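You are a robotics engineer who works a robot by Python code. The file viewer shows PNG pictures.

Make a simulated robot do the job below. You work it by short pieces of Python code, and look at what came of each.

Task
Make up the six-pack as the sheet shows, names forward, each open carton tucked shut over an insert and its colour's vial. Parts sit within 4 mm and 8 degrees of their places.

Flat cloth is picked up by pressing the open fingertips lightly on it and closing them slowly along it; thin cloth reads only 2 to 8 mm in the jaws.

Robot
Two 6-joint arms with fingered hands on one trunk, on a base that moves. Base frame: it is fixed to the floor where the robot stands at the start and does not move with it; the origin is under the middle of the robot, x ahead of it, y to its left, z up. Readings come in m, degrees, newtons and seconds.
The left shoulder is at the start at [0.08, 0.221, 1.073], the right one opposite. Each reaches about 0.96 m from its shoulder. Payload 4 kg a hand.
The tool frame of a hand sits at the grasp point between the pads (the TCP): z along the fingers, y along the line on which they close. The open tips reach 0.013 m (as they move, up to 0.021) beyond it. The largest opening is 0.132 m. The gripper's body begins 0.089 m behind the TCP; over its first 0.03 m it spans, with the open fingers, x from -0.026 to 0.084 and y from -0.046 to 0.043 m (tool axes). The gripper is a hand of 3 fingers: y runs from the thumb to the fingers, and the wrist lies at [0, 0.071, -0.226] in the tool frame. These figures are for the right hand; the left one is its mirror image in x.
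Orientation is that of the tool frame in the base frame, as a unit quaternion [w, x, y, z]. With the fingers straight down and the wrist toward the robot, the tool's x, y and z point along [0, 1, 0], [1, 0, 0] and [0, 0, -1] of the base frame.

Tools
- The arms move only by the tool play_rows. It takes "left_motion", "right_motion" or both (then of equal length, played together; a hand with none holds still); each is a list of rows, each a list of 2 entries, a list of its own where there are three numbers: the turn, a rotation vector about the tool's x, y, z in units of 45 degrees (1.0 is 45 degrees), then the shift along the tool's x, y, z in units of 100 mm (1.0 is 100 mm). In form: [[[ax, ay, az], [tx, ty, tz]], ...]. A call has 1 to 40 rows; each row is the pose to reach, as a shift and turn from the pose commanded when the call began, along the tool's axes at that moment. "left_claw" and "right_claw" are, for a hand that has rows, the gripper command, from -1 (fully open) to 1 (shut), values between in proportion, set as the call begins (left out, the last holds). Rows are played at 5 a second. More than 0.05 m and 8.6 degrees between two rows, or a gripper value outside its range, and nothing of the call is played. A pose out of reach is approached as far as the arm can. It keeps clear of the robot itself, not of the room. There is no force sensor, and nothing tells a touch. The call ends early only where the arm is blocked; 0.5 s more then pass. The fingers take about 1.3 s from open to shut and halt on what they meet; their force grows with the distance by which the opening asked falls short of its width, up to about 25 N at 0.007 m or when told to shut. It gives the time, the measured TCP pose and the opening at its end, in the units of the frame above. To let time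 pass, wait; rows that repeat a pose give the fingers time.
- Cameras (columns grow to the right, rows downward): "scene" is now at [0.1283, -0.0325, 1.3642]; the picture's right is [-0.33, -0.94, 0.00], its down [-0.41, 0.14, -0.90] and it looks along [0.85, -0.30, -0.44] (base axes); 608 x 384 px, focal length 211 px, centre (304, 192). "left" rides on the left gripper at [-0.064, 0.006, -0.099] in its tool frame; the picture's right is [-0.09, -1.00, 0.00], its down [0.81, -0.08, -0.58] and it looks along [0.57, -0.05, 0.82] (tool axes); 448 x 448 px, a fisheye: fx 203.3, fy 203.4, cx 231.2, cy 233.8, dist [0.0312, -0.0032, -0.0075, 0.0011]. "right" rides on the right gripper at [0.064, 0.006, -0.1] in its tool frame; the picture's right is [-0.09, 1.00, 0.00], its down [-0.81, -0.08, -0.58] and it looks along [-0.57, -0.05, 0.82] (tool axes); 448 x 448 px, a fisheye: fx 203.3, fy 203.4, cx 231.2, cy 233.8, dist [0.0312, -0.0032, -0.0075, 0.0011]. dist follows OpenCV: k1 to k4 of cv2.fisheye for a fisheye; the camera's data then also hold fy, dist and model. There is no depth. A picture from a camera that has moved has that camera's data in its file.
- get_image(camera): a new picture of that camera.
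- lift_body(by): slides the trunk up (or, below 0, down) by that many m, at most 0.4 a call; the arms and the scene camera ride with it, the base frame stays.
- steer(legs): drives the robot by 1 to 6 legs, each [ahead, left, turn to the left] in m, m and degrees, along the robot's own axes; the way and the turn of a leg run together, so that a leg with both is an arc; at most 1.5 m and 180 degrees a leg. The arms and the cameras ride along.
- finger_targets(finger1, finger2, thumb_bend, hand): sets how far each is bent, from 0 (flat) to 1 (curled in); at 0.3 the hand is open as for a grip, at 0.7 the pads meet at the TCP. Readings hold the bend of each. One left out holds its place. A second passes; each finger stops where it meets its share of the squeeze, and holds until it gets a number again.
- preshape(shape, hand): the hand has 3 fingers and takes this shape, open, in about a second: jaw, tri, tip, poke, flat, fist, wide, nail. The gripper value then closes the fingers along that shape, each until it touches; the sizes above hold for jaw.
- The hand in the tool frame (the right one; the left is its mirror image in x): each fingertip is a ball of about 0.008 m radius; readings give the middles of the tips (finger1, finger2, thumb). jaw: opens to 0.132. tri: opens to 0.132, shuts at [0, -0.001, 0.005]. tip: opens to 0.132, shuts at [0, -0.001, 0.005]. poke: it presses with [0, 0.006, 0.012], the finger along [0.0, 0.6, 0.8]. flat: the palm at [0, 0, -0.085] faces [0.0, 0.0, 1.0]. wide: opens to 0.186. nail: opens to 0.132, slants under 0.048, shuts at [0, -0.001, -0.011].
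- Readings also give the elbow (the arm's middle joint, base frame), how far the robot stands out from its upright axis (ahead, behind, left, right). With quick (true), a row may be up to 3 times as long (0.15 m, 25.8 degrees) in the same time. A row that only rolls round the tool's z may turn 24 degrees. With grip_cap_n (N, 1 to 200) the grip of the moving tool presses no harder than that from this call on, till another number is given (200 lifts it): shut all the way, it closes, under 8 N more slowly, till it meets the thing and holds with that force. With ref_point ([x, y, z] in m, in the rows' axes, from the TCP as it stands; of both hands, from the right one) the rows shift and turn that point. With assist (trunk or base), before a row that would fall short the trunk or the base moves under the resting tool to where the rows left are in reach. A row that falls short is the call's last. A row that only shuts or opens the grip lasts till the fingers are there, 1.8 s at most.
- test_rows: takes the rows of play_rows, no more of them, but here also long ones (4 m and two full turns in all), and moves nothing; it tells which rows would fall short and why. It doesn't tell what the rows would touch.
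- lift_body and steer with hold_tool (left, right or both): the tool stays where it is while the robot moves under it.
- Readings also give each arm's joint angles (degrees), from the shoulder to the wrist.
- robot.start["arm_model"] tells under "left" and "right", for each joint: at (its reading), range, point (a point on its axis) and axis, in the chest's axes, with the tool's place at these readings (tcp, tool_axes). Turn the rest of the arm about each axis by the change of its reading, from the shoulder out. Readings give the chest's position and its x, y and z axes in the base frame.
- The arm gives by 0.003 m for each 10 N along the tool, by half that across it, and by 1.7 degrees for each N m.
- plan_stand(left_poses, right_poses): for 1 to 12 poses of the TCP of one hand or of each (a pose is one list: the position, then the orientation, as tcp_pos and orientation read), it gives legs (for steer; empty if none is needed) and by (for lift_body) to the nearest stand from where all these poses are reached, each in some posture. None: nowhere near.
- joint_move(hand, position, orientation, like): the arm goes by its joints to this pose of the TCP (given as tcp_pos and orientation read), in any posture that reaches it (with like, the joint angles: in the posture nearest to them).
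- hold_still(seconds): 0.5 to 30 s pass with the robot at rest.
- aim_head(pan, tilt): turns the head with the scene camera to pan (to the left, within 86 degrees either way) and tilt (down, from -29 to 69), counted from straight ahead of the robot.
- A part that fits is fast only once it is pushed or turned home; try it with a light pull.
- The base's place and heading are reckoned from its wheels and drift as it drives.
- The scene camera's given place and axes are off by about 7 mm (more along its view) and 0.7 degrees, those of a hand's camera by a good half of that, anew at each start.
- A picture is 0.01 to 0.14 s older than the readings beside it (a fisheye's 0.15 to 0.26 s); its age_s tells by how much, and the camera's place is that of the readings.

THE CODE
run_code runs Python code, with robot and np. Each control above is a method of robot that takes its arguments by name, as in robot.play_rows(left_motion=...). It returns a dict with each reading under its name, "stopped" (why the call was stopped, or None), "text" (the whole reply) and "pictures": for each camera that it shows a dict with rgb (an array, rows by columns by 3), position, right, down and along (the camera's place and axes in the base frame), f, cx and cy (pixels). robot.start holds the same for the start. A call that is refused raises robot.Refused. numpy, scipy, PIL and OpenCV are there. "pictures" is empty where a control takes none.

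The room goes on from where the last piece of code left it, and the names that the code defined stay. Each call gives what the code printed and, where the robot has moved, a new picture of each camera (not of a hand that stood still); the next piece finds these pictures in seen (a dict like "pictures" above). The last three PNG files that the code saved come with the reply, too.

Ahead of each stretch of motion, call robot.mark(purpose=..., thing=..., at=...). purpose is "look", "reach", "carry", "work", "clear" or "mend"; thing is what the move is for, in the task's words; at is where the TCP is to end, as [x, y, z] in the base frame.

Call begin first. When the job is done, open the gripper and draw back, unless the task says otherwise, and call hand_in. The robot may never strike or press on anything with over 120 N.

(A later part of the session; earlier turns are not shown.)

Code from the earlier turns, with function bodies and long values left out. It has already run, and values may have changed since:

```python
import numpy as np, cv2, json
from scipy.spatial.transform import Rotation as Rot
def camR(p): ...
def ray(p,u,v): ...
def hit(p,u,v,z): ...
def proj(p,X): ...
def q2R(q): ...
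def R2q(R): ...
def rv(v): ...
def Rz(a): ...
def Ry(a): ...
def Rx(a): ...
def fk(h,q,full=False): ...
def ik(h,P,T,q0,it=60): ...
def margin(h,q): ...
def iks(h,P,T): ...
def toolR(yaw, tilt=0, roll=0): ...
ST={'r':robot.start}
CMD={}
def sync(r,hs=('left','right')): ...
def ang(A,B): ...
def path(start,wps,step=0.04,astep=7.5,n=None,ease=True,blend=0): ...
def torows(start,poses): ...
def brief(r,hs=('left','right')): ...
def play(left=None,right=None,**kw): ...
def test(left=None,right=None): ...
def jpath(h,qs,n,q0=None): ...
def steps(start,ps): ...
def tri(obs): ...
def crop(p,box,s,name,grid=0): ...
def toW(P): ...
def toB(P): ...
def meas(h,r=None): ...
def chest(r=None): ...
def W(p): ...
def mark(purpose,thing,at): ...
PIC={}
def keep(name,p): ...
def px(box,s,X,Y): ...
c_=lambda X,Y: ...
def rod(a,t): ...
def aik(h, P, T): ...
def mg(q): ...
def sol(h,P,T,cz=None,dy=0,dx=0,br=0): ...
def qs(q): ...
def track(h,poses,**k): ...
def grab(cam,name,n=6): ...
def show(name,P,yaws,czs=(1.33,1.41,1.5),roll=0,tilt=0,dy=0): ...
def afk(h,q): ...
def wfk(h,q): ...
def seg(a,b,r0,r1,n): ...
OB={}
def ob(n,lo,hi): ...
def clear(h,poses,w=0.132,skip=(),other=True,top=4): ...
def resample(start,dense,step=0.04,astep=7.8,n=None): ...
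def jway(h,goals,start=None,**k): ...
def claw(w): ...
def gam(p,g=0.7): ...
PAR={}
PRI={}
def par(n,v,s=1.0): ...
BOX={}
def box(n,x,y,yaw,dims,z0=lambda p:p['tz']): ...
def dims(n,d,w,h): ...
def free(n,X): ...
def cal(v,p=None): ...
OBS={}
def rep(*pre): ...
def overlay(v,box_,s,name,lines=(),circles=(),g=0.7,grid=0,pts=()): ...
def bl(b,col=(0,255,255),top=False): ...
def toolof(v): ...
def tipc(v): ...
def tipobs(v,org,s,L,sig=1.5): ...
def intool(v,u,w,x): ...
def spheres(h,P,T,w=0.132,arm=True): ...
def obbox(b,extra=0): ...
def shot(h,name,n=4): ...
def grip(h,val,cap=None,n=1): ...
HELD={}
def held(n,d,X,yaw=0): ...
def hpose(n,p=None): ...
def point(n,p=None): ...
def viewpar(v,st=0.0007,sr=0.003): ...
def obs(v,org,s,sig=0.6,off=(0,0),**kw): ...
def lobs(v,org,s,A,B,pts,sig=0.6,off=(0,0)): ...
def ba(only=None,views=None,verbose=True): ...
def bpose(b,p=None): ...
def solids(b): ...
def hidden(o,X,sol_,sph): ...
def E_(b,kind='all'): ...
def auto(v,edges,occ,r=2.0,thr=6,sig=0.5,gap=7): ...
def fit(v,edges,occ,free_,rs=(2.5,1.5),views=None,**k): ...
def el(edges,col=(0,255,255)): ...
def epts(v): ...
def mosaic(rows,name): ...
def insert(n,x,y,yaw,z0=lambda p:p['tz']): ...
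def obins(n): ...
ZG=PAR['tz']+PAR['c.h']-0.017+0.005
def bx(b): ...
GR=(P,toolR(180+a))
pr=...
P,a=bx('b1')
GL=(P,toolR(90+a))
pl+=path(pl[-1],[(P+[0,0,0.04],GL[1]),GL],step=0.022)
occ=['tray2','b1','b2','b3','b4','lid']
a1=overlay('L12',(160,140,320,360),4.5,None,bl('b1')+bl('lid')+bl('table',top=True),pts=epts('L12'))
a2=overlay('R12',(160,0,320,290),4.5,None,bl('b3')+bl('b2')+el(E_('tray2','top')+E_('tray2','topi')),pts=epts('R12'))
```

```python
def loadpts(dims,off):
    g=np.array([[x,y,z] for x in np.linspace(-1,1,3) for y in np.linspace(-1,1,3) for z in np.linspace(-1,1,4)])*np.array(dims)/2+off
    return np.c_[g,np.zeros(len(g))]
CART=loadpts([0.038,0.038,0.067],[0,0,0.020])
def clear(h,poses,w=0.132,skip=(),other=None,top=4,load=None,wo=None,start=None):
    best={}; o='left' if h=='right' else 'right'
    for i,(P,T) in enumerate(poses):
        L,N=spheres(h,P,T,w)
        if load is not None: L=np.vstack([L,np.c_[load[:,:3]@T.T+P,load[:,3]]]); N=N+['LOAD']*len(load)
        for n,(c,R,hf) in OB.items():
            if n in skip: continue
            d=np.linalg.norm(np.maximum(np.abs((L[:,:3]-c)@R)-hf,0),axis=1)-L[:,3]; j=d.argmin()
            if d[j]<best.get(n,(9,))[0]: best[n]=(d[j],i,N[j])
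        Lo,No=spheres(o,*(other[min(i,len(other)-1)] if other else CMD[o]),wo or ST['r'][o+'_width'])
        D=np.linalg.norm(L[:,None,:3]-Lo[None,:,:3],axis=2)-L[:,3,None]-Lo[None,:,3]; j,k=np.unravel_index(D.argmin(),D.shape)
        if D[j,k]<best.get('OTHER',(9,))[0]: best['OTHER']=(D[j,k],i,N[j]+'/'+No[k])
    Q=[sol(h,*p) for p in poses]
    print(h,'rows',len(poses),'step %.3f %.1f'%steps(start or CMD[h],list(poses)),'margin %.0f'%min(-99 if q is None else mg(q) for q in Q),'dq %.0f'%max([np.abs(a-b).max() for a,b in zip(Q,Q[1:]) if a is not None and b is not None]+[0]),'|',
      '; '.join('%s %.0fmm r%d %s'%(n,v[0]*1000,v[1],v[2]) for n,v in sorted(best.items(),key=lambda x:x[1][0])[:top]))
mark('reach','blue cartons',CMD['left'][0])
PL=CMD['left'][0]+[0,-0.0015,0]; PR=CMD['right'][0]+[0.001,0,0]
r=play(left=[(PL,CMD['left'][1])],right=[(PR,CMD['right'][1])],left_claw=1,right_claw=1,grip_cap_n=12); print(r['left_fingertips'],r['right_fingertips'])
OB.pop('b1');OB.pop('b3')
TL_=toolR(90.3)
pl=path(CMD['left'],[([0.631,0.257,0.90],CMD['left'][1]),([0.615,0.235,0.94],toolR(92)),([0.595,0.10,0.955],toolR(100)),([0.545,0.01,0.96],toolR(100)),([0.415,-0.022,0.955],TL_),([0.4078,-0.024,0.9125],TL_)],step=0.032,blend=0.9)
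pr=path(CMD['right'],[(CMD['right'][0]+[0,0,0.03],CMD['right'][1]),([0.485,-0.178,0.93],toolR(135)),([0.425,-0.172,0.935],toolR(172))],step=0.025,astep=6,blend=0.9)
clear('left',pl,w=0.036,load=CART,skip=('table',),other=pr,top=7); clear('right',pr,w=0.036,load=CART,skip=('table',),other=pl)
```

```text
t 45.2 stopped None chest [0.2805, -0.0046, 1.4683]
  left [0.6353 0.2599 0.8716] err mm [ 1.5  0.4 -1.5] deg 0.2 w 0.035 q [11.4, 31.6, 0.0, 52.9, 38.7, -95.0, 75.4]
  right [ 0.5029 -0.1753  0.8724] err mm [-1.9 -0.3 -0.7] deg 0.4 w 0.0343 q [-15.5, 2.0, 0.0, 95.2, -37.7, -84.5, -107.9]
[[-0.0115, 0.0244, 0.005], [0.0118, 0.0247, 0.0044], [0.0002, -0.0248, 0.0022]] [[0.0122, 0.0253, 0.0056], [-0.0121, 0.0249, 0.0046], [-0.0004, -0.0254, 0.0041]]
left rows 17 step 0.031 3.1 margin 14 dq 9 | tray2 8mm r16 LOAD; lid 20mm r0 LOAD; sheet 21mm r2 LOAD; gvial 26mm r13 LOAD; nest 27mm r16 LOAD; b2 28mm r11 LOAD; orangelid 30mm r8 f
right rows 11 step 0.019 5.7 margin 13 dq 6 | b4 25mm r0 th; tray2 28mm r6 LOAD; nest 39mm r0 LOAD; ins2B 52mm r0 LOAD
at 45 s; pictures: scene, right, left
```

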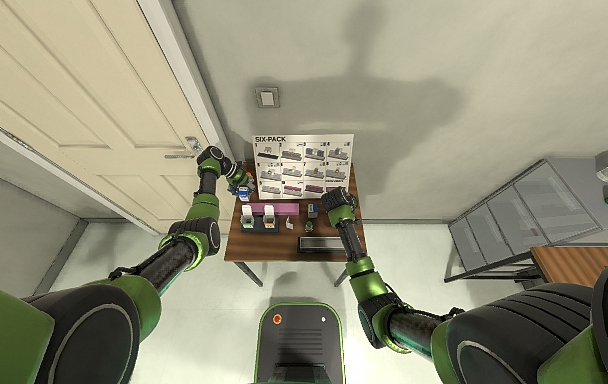

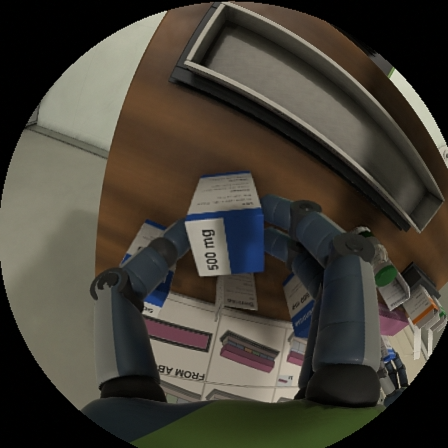

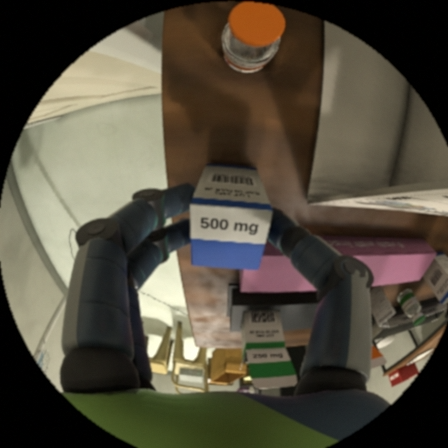

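```python
mark('carry','blue carton',[0.408,-0.0213,0.881])
r=play(left=pl,right=pr)
def shots(n):
    for h,c in(('left','L'),('right','R')):
        p=shot(h,c+str(n)); o='left' if h=='right' else 'right'; p['osph']=spheres(o,*meas(o),ST['r'][o+'_width'],arm=False)[0]
shots(13)
def carry(name,b,v0,v1,d='c'):
    P0,T0=toolof(v0); P1,T1=toolof(v1); X,R=bpose(b)[:2]; X1=P1+T1@T0.T@(X-P0); R1=T1@T0.T@R
    rv_=Rot.from_matrix(R1).as_rotvec()
    for k in range(3): PAR.pop(f'{name}.p{k}',None); PAR.pop(f'{name}.r{k}',None); par(f'{name}.p{k}',X1[k],0.005); par(f'{name}.r{k}',rv_[k],0.06)
    HELD[name]=d
carry('h1','b1','L12','L13'); carry('h3','b3','R12','R13')
a1=overlay('L13',(130,120,400,330),4.5,None,bl('h1')+el(E_('tray2','top')+E_('tray2','topi'))+bl('h3')); a2=overlay('R13',(150,130,310,330),4.5,None,bl('h3')+bl('h1')+el(E_('tray2','top')+E_('tray2','topi')))
mosaic([[a1],[a2]],'a.png')
```

```text
t 49.9 stopped None chest [0.2791, -0.0057, 1.4694]
  left [ 0.4073 -0.0276  0.9146] err mm [-0.5 -3.6  2.1] deg 0.1 w 0.0345 q [-28.3, -1.5, 0.0, 105.7, 34.7, -83.8, 121.1]
  right [ 0.4224 -0.1734  0.9344] err mm [-2.6 -1.4 -0.6] deg 0.2 w 0.0343 q [-12.5, -15.0, 0.0, 122.2, -14.0, -69.5, -158.9]
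at 50 s; pictures: scene, right, left, a.png
```

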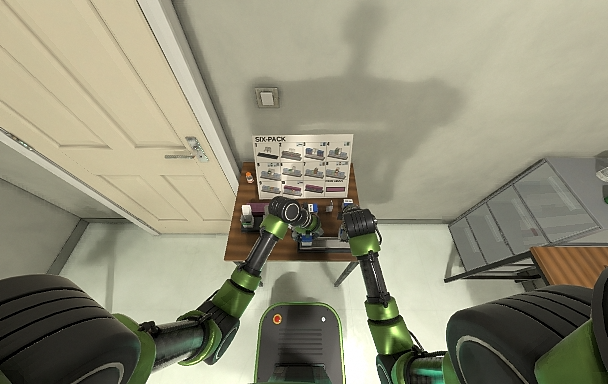

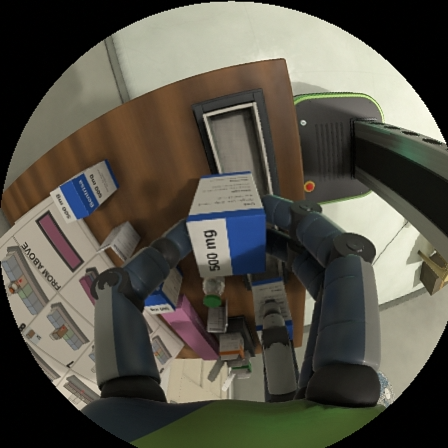

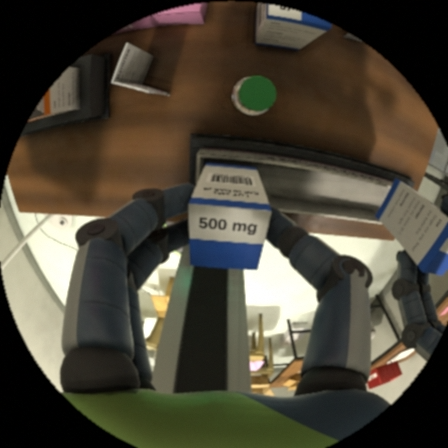

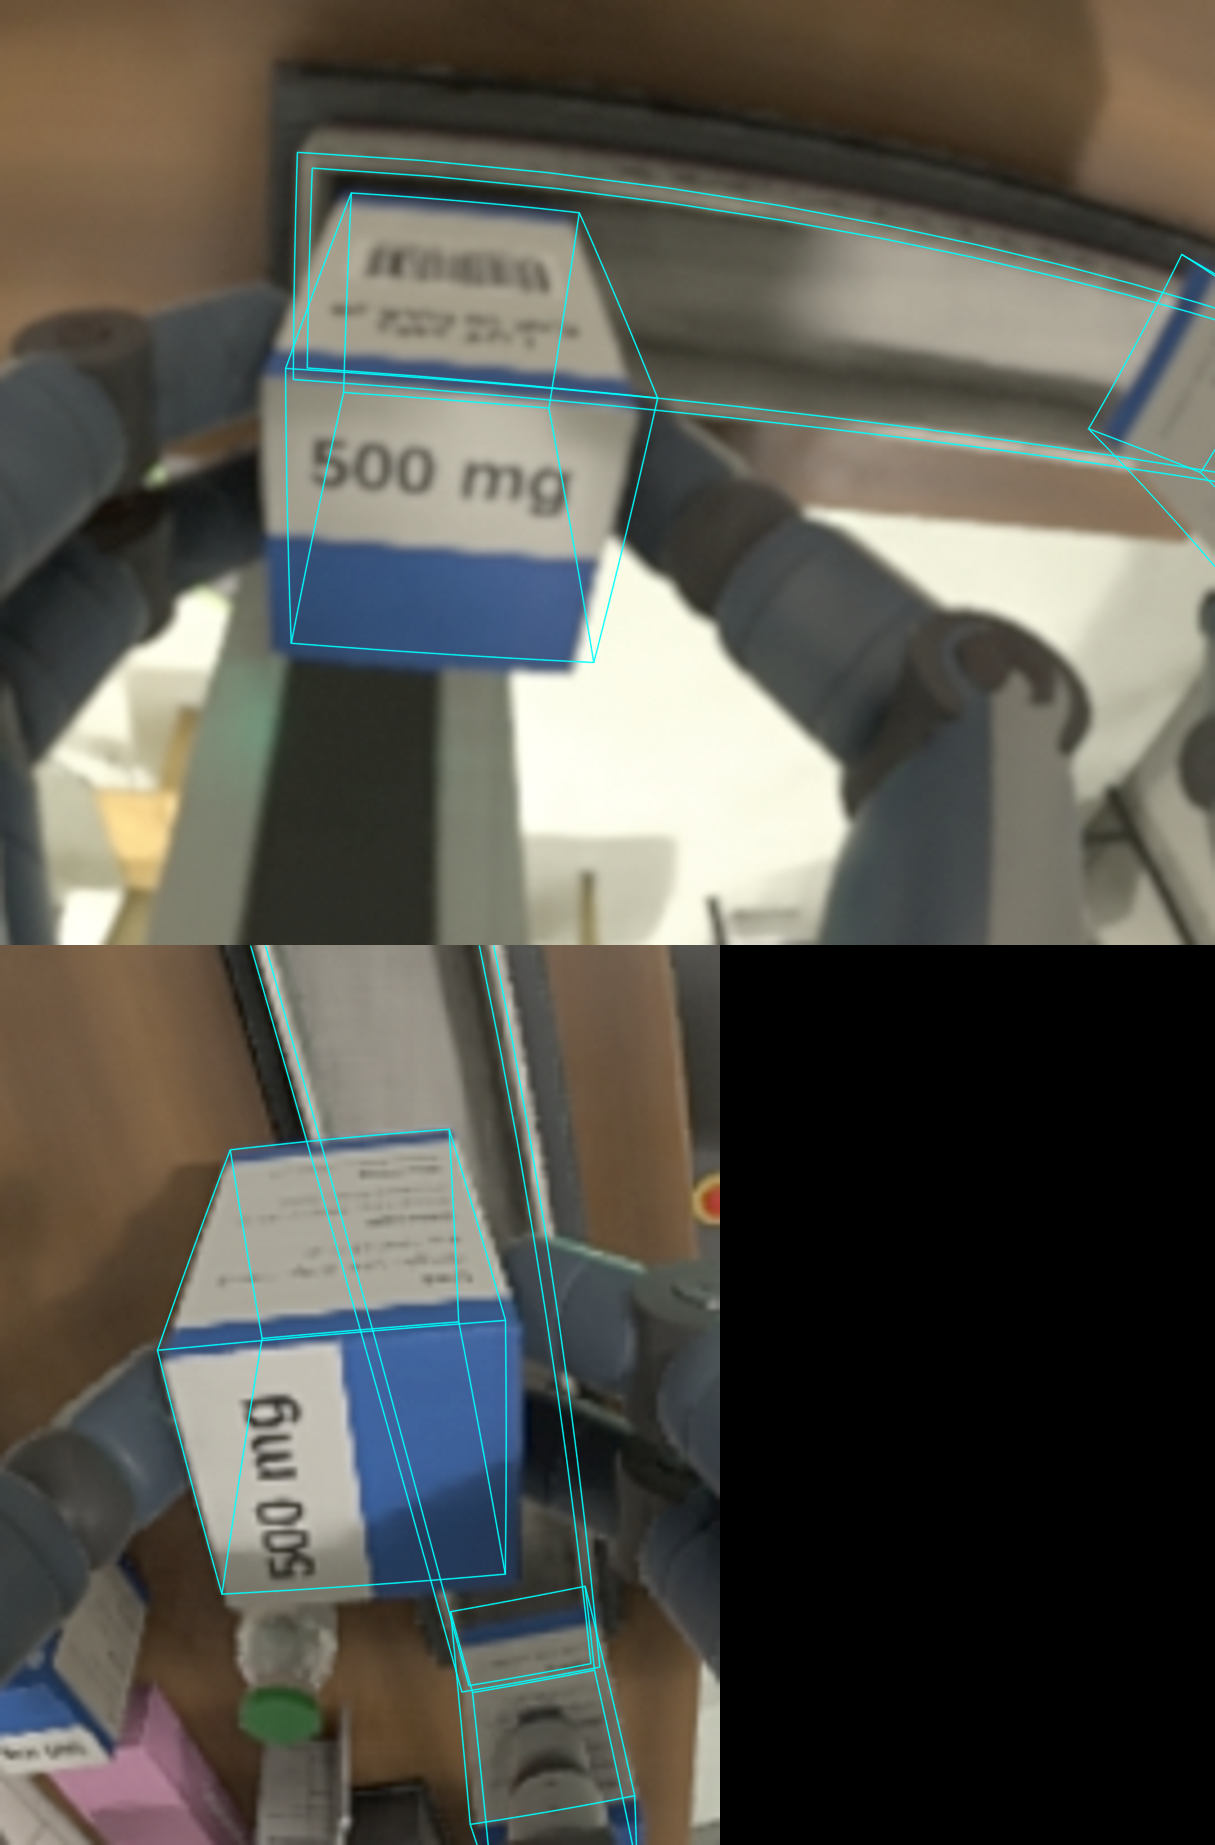

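```python
obs('L13',(130,120),4.5,1.0,h1_BLT=(262,378),h1_BRT=(637,410),h1_FLT=(272,654),h1_FRT=(574,672),h1_BRB=(575,215))
obs('R13',(150,130),4.5,1.0,off=(0,945),h3_BRT=(165,1358),h3_FRT=(520,1325),h3_FLT=(522,1587),h3_BLT=(229,1607),h3_FRB=(455,1133),h3_BRB=(232,1153),h1_FRB=(592,1608),h1_BRB=(456,1632))
occ=['tray2','h1','h3','b2','b4','lid']; ET=E_('tray2','top')+E_('tray2','topi')
fr=lambda *a:(lambda n:n.split('.')[0] in a)
ba(only=fr('h1','h3'),views=['L13','R13'],verbose=False)
for r_ in(2.5,1.5):
    auto('L13',E_('h1')+E_('h3')+ET+E_('b2')+E_('table','top')+E_('lid'),occ,r=r_); auto('R13',E_('h1')+E_('h3')+ET+E_('b2')+E_('b4')+E_('table','top'),occ,r=r_)
    ba(only=fr('h1','h3'),views=['L13','R13'],verbose=False)
rep('h1','h3','L13','R13')
a1=overlay('L13',(170,120,448,290),5,None,bl('h1')+el(ET)+bl('h3'),pts=epts('L13')); a2=overlay('R13',(170,160,310,340),4.5,None,bl('h3')+bl('h1')+el(ET),pts=epts('R13')); a3=overlay('R13',(235,260,305,340),10,None,bl('h1')+el(ET),pts=epts('R13'))
mosaic([[a1],[a2,a3]],'a.png')
```

```text
h1 p0=406.2(0.2) r0=-0.7(0.3) p1=-26.8(0.3) r1=0.7(0.2) p2=862.9(0.3) r2=0.8(0.4)
h3 p0=424.7(0.2) r0=-0.0(0.2) p1=-172.8(0.2) r1=-1.0(0.2) p2=882.9(0.3) r2=-8.3(0.3)
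L13 t0=-0.9(0.3) r0=-0.2(0.1) t1=-0.4(0.3) r1=0.2(0.1) t2=-0.9(0.2) r2=-0.0(0.1)
R13 t0=-1.9(0.3) r0=0.2(0.1) t1=-1.3(0.3) r1=0.1(0.1) t2=0.2(0.2) r2=0.0(0.1)
at 50 s; pictures: a.png
```

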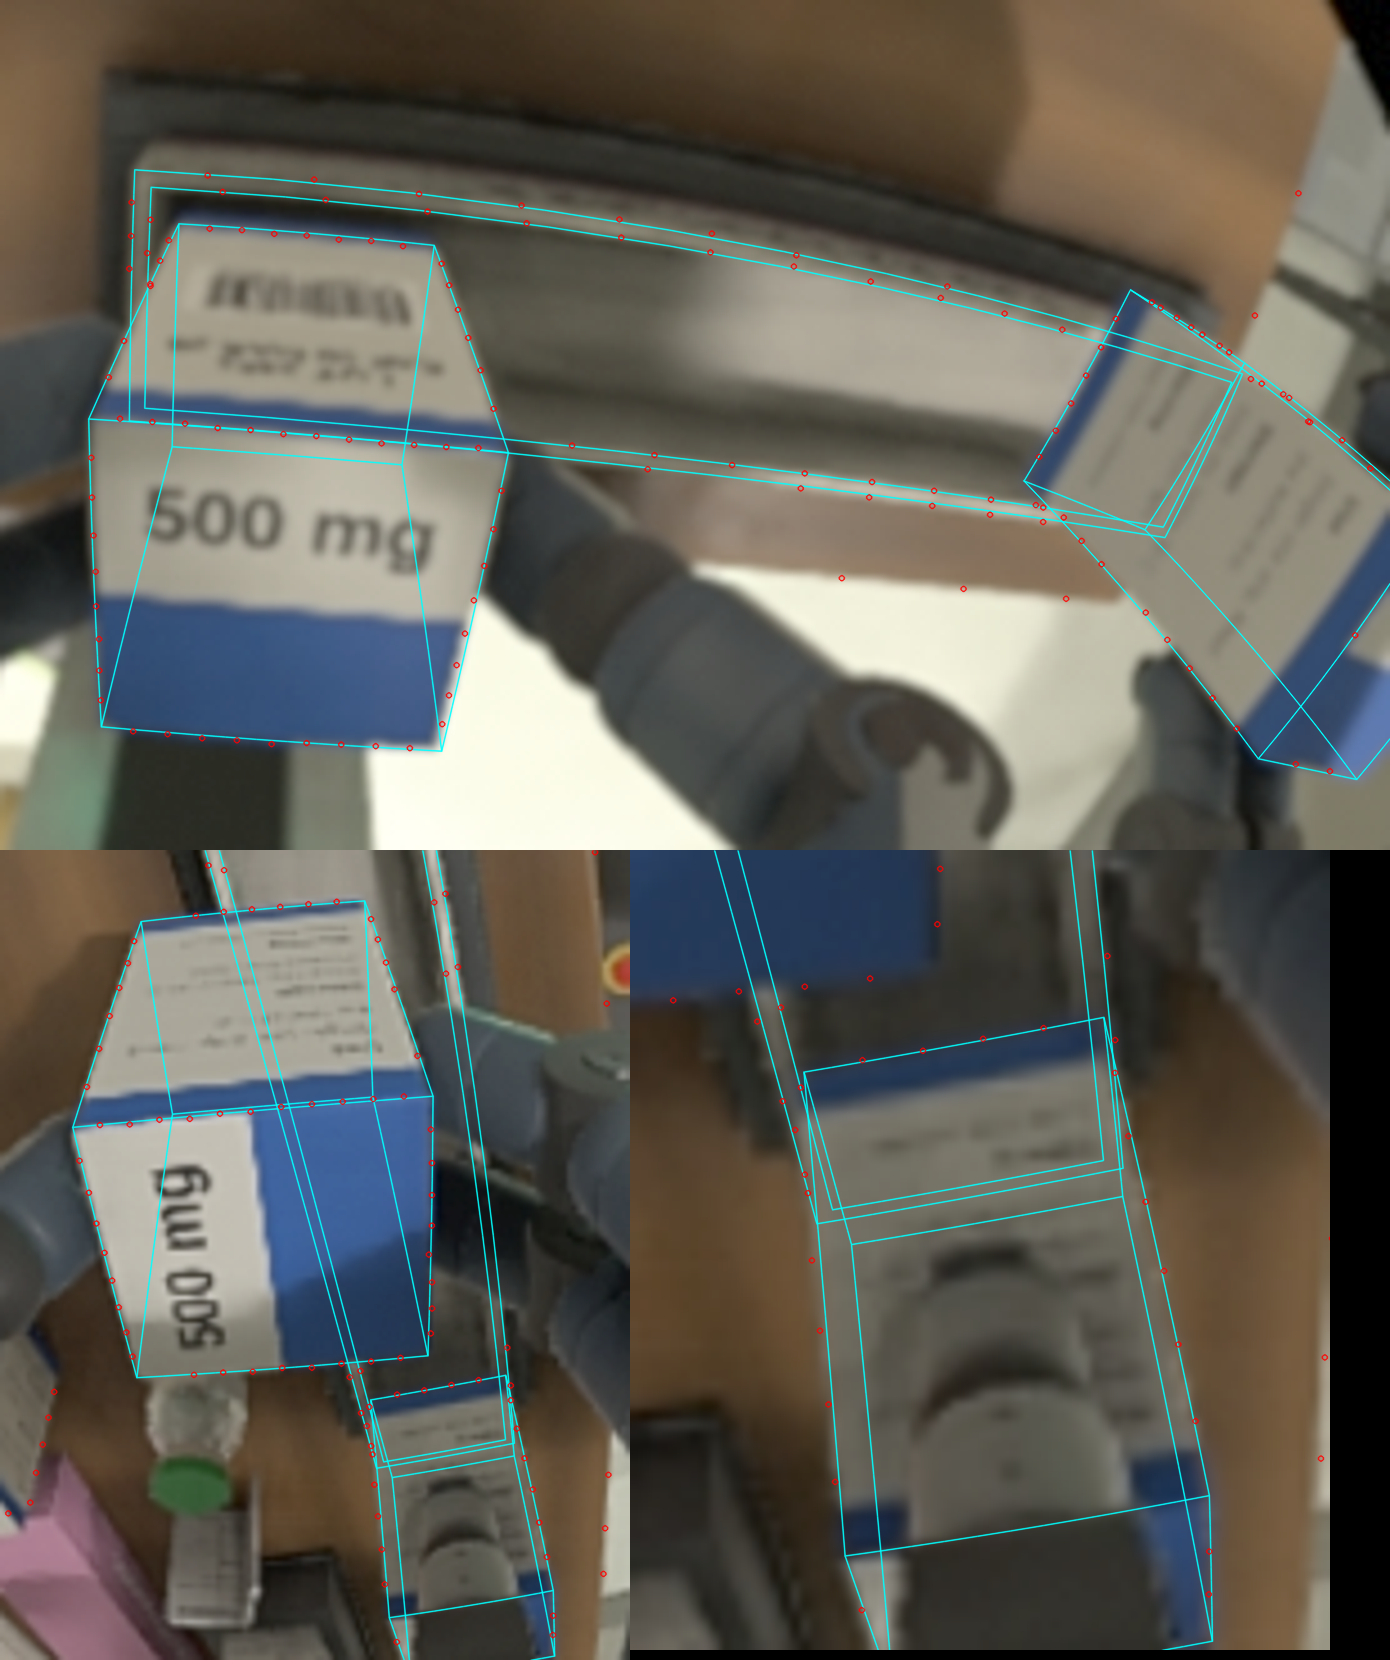

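```python
def trayf():
    X,R,D,_=bpose('tray2'); return X,R,D[0]/2-PAR['tray.t'],D[1]/2-PAR['tray.t'],X[2]+D[2],X[2]+PAR['tray.t']
def objrows(h,obj,targets):
    X,R=obj; P,T=CMD[h]; return [(Xd+Rd@R.T@(P-X),Rd@R.T@T) for Xd,Rd in targets]
def seatpath(y0,y1,side=1,tilt=6,half=None,press=0.001,roll=0):
    # bottom-centre poses; y0,y1 along the tray from its middle; side=+1 leads with the back edge
    X,R,hx,hy,zr,zf=trayf(); half=half or PAR['c.d']/2; out=[]
    for gap,z,t,y in[(0.003,zr+0.005,tilt*0.6,y0),(0.003,zr+0.0005,tilt,y0),(0.0028,zr-0.002,tilt,y0),(0.0008,zr-0.0028,tilt,y0),(-0.0007,zr-0.0032,tilt*0.9,y0),(-0.0005,zr-0.006,tilt*0.55,y0),(0.0002,zr-0.011,tilt*0.2,(y0+y1)/2),(hx-half,zr-0.017,0,y1),(hx-half,zf+0.002,0,y1),(hx-half,zf-press,0,y1)]:
        Rd=R@Ry(side*t); E=X+R@[side*(hx-gap),y,0]; E[2]=z
        out.append((E-Rd@[side*half,0,0],Rd))
    return out
X,R=hpose('h1'); X=X+[0.0004,0,0]
hy=trayf()[3]; print(trayf()); yend=hy-PAR['c.w']/2
pl=objrows('left',(X,R),seatpath(yend-0.004,yend+0.0002,side=-1)); clear('left',pl,w=0.036,skip=('table',)); print([np.round(p[0],4).tolist() for p in pl])
mark('carry','blue carton',pl[-1][0])
r=play(left=pl); shots(14)
carry('h1b','h1','L13','L14')
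a1=overlay('L14',(130,120,400,300),5,None,bl('h1b')+el(ET)); a2=overlay('R14',(235,240,305,340),8,None,bl('h1b')+el(ET))
mosaic([[a1],[a2]],'a.png')
```

```text
(array([ 0.4082, -0.1188,  0.8252]), array([[ 1.    , -0.0049,  0.    ],
       [ 0.0049,  1.    ,  0.    ],
       [ 0.    ,  0.    ,  1.    ]]), np.float64(0.01968163800651896), np.float64(0.11697133304430649), np.float64(0.8515048334792392), np.float64(0.8278725631457486))
left rows 10 step 0.007 4.4 margin 35 dq 3 | tray2 12mm r9 th; nest 31mm r9 th; gvial 45mm r8 f; ins1A 51mm r9 f
[[0.4074, -0.0227, 0.9073], [0.4053, -0.0227, 0.9034], [0.4051, -0.0227, 0.9009], [0.4031, -0.0227, 0.9001], [0.4021, -0.0227, 0.8995], [0.4042, -0.0227, 0.8962], [0.4067, -0.0206, 0.8905], [0.4084, -0.0185, 0.8841], [0.4084, -0.0185, 0.8795], [0.4084, -0.0185, 0.8765]]
t 52.3 stopped None chest [0.278, -0.0059, 1.468]
  left [ 0.4064 -0.0193  0.8766] err mm [-2.  -0.8  0.1] deg 0.2 w 0.0321 q [-27.7, -2.4, 0.0, 100.8, 34.7, -79.4, 116.5]
at 52 s; pictures: scene, left, a.png
```

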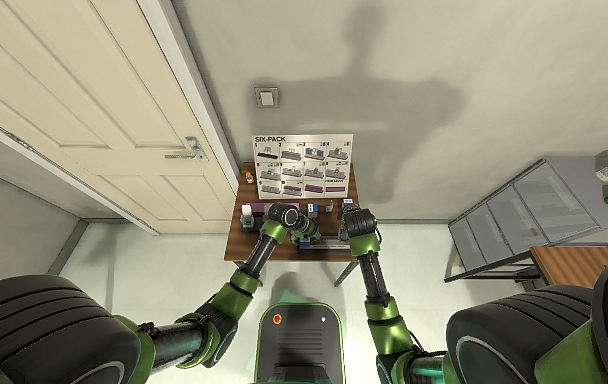

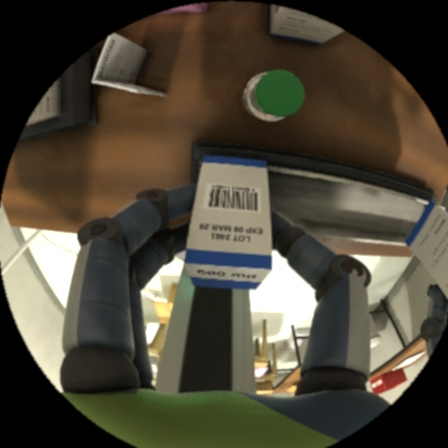

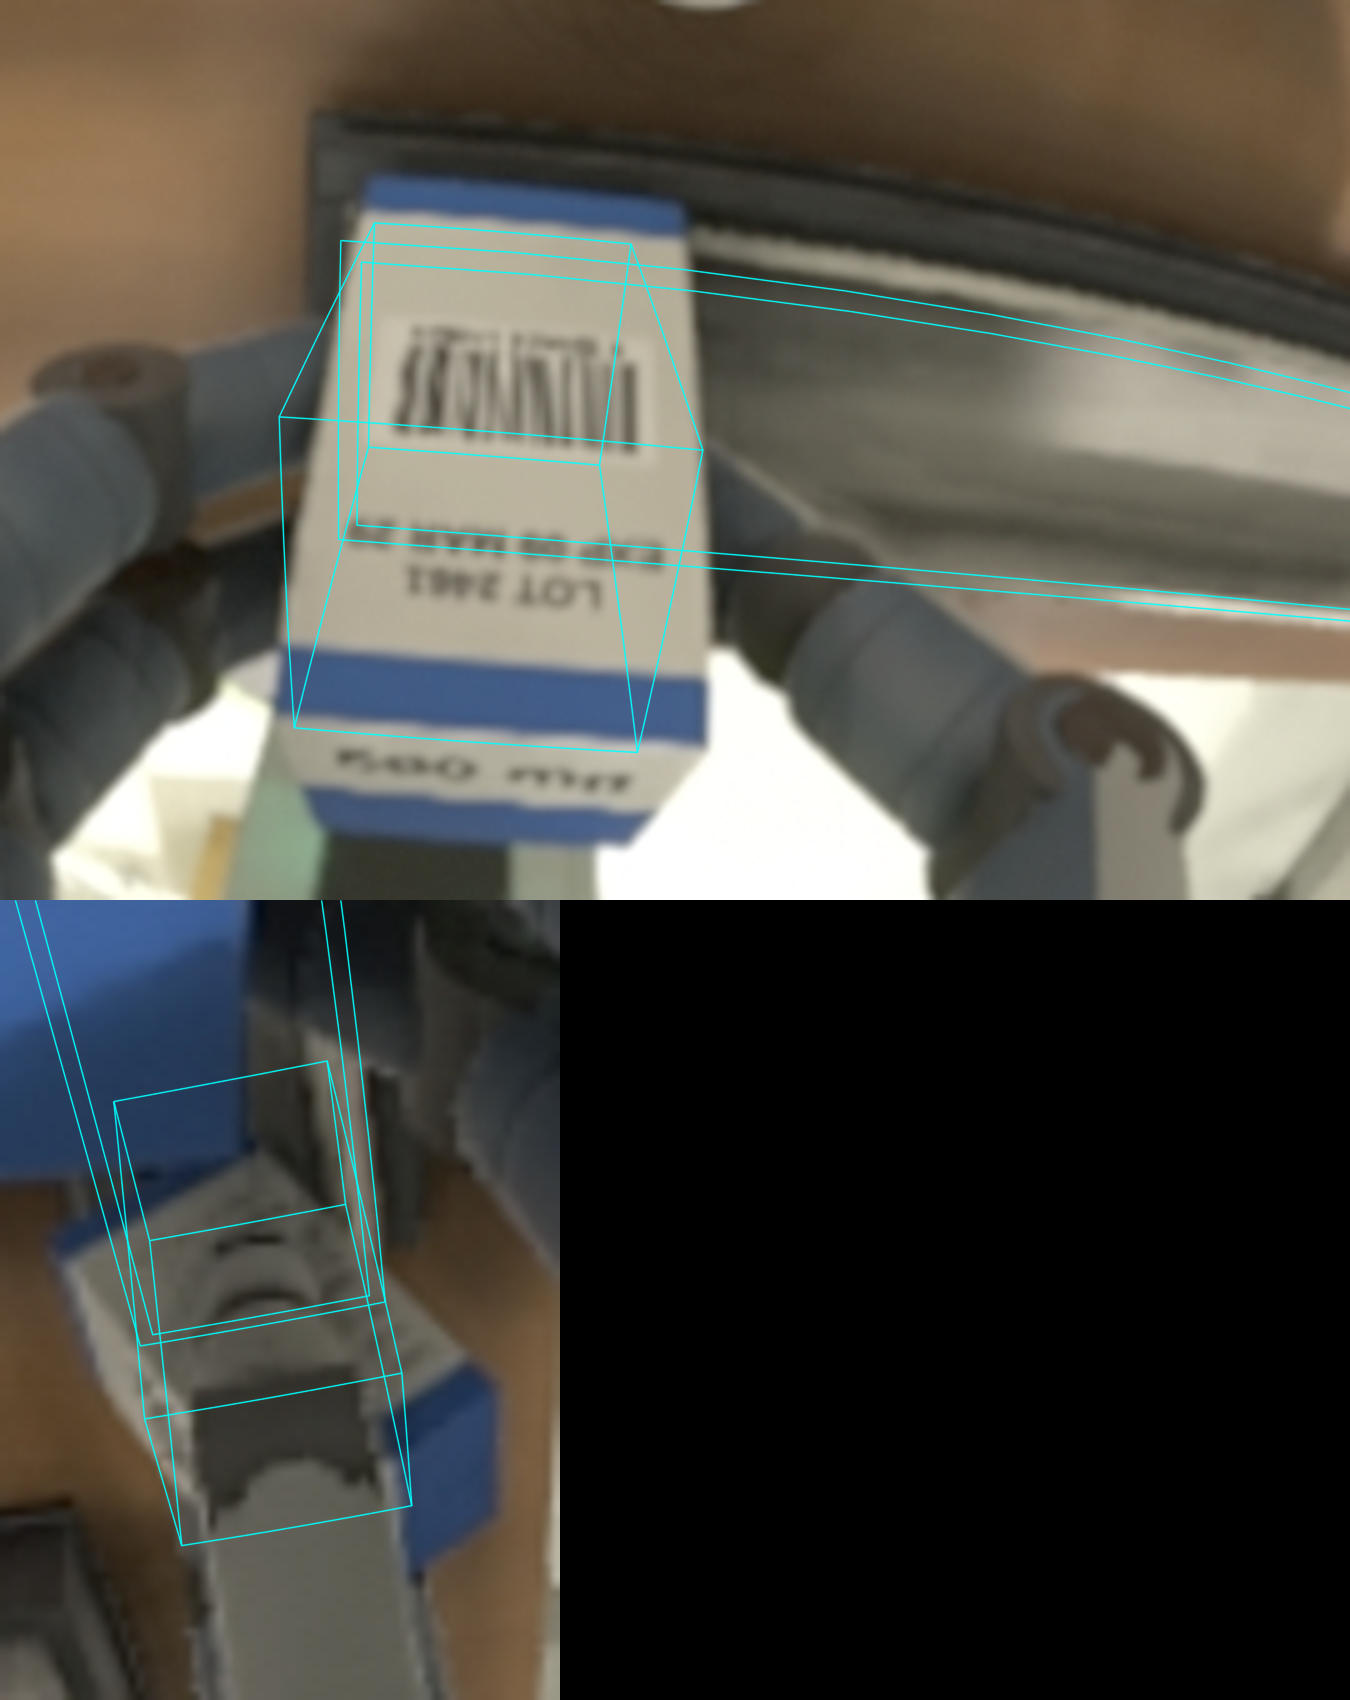

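```python
grab('scene','S14')
a1=overlay('R14',(180,70,320,350),5,None,el(ET),g=0.55,grid=20); a2=overlay('L14',(180,130,448,300),2.7,None,el(ET),g=0.55,grid=20)
a3=crop(gam(PIC['R14'],0.55),(235,260,310,335),9.6,None,10)
mosaic([[a1,np.vstack([a2[:,:720],a3])]],'a.png')
print(ST['r']['left_fingertips'])
```

```text
[[-0.0125, 0.0215, 0.0041], [0.0125, 0.0211, 0.0041], [0.0002, -0.0231, 0.0031]]
at 52 s; pictures: a.png
```

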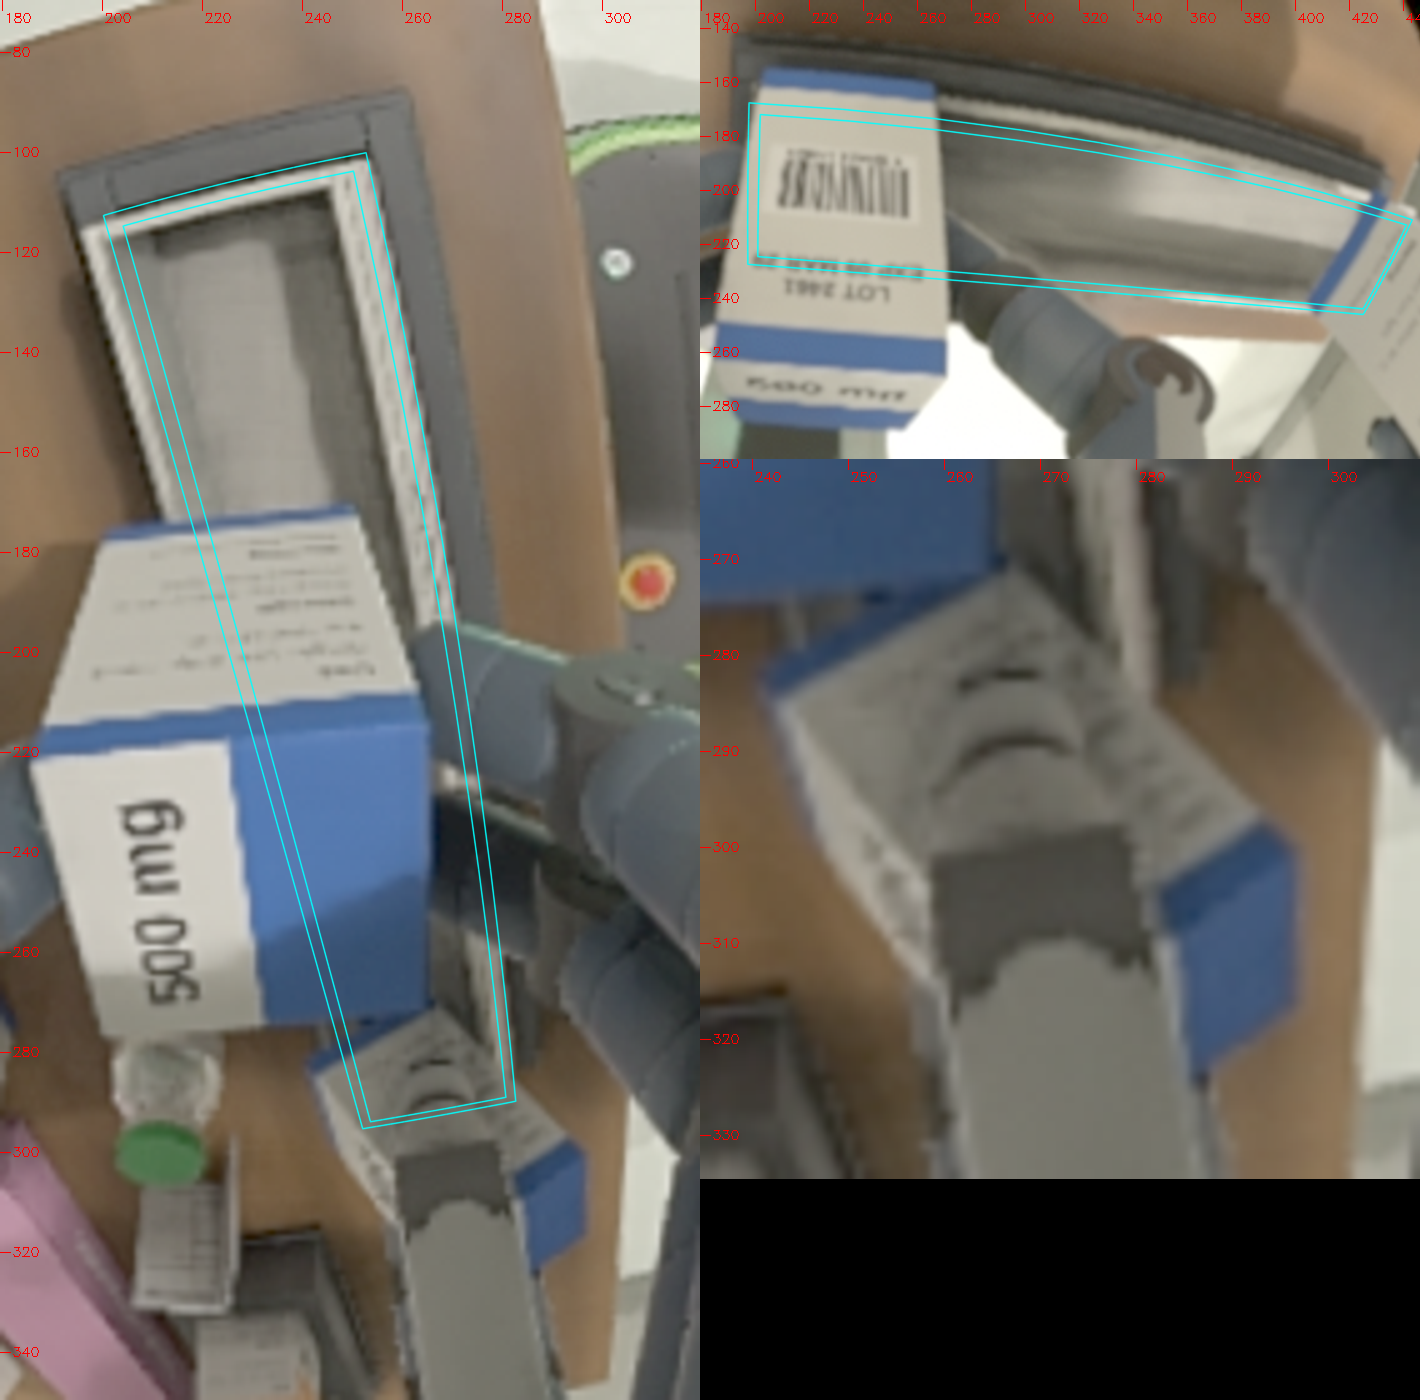

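```python
for k in range(3): PRI[f'h1b.p{k}']=(PAR[f'h1b.p{k}'],0.05); PRI[f'h1b.r{k}']=(0,1.0)
PAR['h1b.r1']=-0.6; PAR['h1b.p0']+=0.025; PAR['h1b.p2']+=0.015
obs('L14',(130,120),5,0.8,h1b_BLB=(368,175),h1b_BRB=(683,203),h1b_BLT=(272,715),h1b_BRT=(710,748),h1b_FLT=(325,832),h1b_FRT=(630,846))
obs('R14',(235,260),9.6,0.8,off=(700,460),h1b_BRB=(757,685),h1b_FRT=(1298,845),h1b_FLT=(1300,1005))
ba(only=fr('h1b'),views=['L14','R14']); rep('h1b')
print([point('h1b.'+c) for c in('FLB','FRB','BLB','BRB')])
X,R=hpose('h1b'); P,T=toolof('L14'); print('grip in carton',R.T@(P+T@[0,0,0.004]-X))
for th in(0,10,20,30,40):
    Td=Ry(th)@CMD['left'][1]; print(th,qs(sol('left',[0.408,-0.022,0.88],Td)),qs(sol('left',[0.408,-0.022,0.92],Td)),qs(sol('left',[0.408,0.1,0.875],Td)))
```

```text
L14 rms 1.01 {'h1b.FLT': [-2.0, -1.7]}
R14 rms 0.41 {}
h1b p0=422.6(0.8) r0=-0.1(0.5) p1=-20.8(0.8) r1=-27.8(0.5) p2=847.0(0.7) r2=0.5(0.7)
[array([ 0.4058, -0.0019,  0.8381]), array([ 0.4061, -0.04  ,  0.8383]), array([ 0.4392, -0.0016,  0.8557]), array([ 0.4395, -0.0397,  0.8559])]
grip in carton [-0.0002  0.0007  0.031 ]
0 [-28, -2, 101, 34, -80, 117] m35 [-28, -1, 107, 34, -85, 120] m30 [-9, -8, 106, 39, -90, 101] m25
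10 [-25, 3, 94, 39, -87, 120] m28 [-25, 4, 100, 39, -92, 124] m23 [-8, -2, 99, 41, -98, 106] m17
20 [-23, 9, 86, 43, -93, 123] m22 [-23, 9, 92, 44, -98, 127] m17 [-7, 4, 91, 43, -104, 111] m11
30 [-21, 14, 76, 47, -97, 125] m18 [-21, 14, 83, 48, -102, 130] m13 [-7, 10, 81, 45, -108, 115] m7
40 [-20, 20, 63, 51, -100, 126] m15 [-20, 19, 71, 52, -105, 132] m10 [-6, 16, 69, 47, -112, 118] m3
at 52 s; pictures: none, as the robot has not moved
```

```python
P,T=CMD['left']
pl=[(P+[0,-0.001,0.006],T),(P+[0,-0.002,0.013],Ry(1.5)@T),(P+[0,-0.003,0.019],Ry(7)@T),(P+[0,-0.003,0.022],Ry(15)@T),(P+[0,-0.003,0.022],Ry(23)@T),(P+[0,-0.003,0.021],Ry(27.8)@T)]
clear('left',pl,w=0.036,skip=('table',))
mark('mend','blue carton',pl[-1][0])
r=play(left=pl,left_claw=1,grip_cap_n=18); print(r['left_fingertips']); shots(15)
carry('h1c','h1b','L14','L15')
a1=overlay('R15',(180,70,320,350),4,None,el(ET)+bl('h1c'),g=0.55,grid=20); a2=overlay('L15',(150,120,448,320),3,None,el(ET)+bl('h1c'),g=0.55,grid=20)
a3=overlay('R15',(235,260,310,335),7,None,el(ET),g=0.55)
mosaic([[a1,np.vstack([a2,np.pad(a3,((0,0),(0,a2.shape[1]-a3.shape[1]),(0,0)))])]],'a.png')
```

```text
left rows 6 step 0.007 8.0 margin 17 dq 7 | tray2 18mm r0 th; nest 37mm r0 th; gvial 45mm r0 f; ins1A 53mm r0 f
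t 54.6 stopped None chest [0.2797, -0.0056, 1.4686]
  left [ 0.4092 -0.0216  0.8981] err mm [ 0.8 -0.1  0.6] deg 0.2 w 0.031 q [-21.8, 12.6, 0.0, 81.8, 46.8, -98.4, 127.0]
[[-0.012, 0.0218, 0.0047], [0.0125, 0.0211, 0.0041], [-0.0003, -0.0208, 0.0019]]
at 55 s; pictures: scene, left, a.png
```

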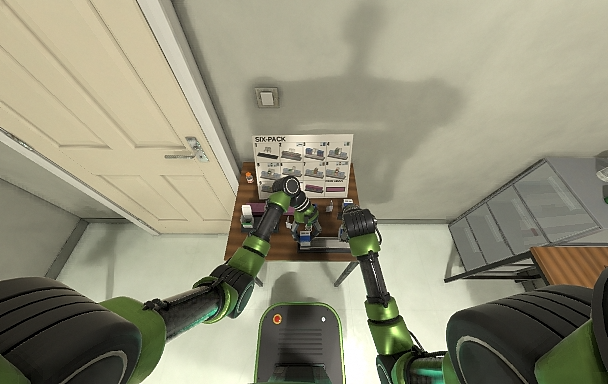

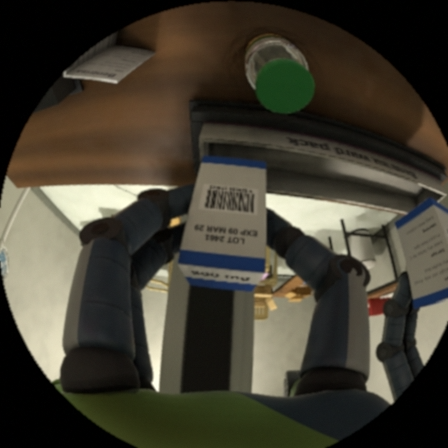

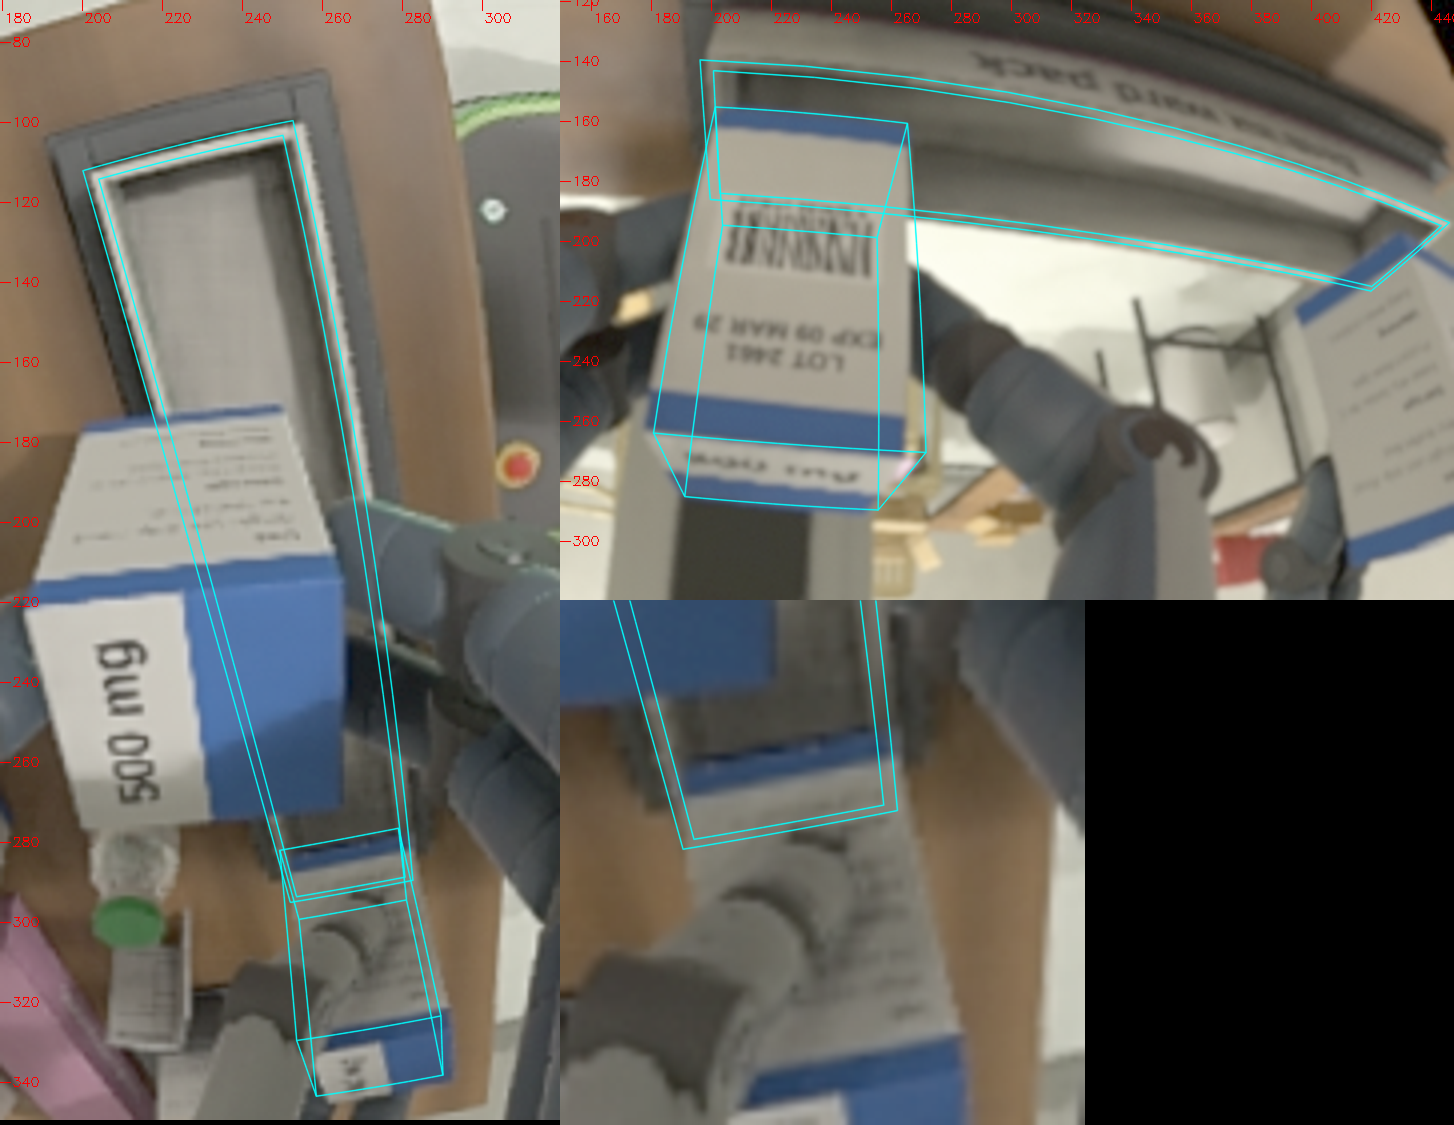

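```python
def newtray(name):
    global TR,ET
    X,R,_,_=bpose(TR)
    par(name+'.x',X[0],0.0008);par(name+'.y',X[1],0.001);par(name+'.a',PAR[TR+'.a'],0.004); BOX[name]=BOX['tray2']; TR=name; ET=E_(TR,'top')+E_(TR,'topi')
TR='tray2'; newtray('tray3')
def trayf():
    X,R,D,_=bpose(TR); return X,R,D[0]/2-PAR['tray.t'],D[1]/2-PAR['tray.t'],X[2]+D[2],X[2]+PAR['tray.t']
obs('L15',(150,120),3,1.0,off=(560,0),h1c_BLB=(722,108),h1c_BRB=(908,124),h1c_BLT=(646,428),h1c_BRT=(904,452),h1c_FLT=(672,496),h1c_FRT=(864,513))
obs('R15',(235,260),7,1.0,off=(560,600),h1c_BRB=(686,768),h1c_FRB=(897,730),h1c_FRT=(966,1066))
occ=[TR,'h1c','h3','b2','b4','lid']
ba(only=fr('h1c'),views=['L15','R15'],verbose=False)
for r_ in(2.0,1.3):
    auto('L15',E_('h1c')+E_('h3')+ET+E_('table','top'),occ,r=r_); auto('R15',E_('h1c')+E_('h3')+ET+E_('b2')+E_('b4')+E_('table','top')+E_('nest','top'),occ,r=r_)
    ba(only=fr('h1c',TR),views=['L15','R15'],verbose=False)
rep('h1c',TR,'L15','R15')
a1=overlay('L15',(170,120,330,300),4.5,None,bl('h1c')+el(ET),pts=epts('L15')); a3=overlay('R15',(235,260,305,350),9,None,bl('h1c')+el(ET),pts=epts('R15'))
mosaic([[a1,a3]],'a.png')
```

```text
h1c p0=407.1(0.3) r0=-2.0(0.2) p1=-22.9(0.3) r1=-0.3(0.2) p2=863.2(0.2) r2=1.0(0.5)
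tray3 x=408.4(0.2) y=-119.3(0.2) a=0.1(0.1)
L15 t0=-0.5(0.4) r0=-0.2(0.1) t1=-0.1(0.3) r1=-0.0(0.1) t2=0.5(0.3) r2=-0.2(0.1)
R15 t0=-1.9(0.2) r0=0.0(0.1) t1=-1.9(0.2) r1=0.0(0.1) t2=0.8(0.2) r2=0.0(0.1)
at 55 s; pictures: a.png
```

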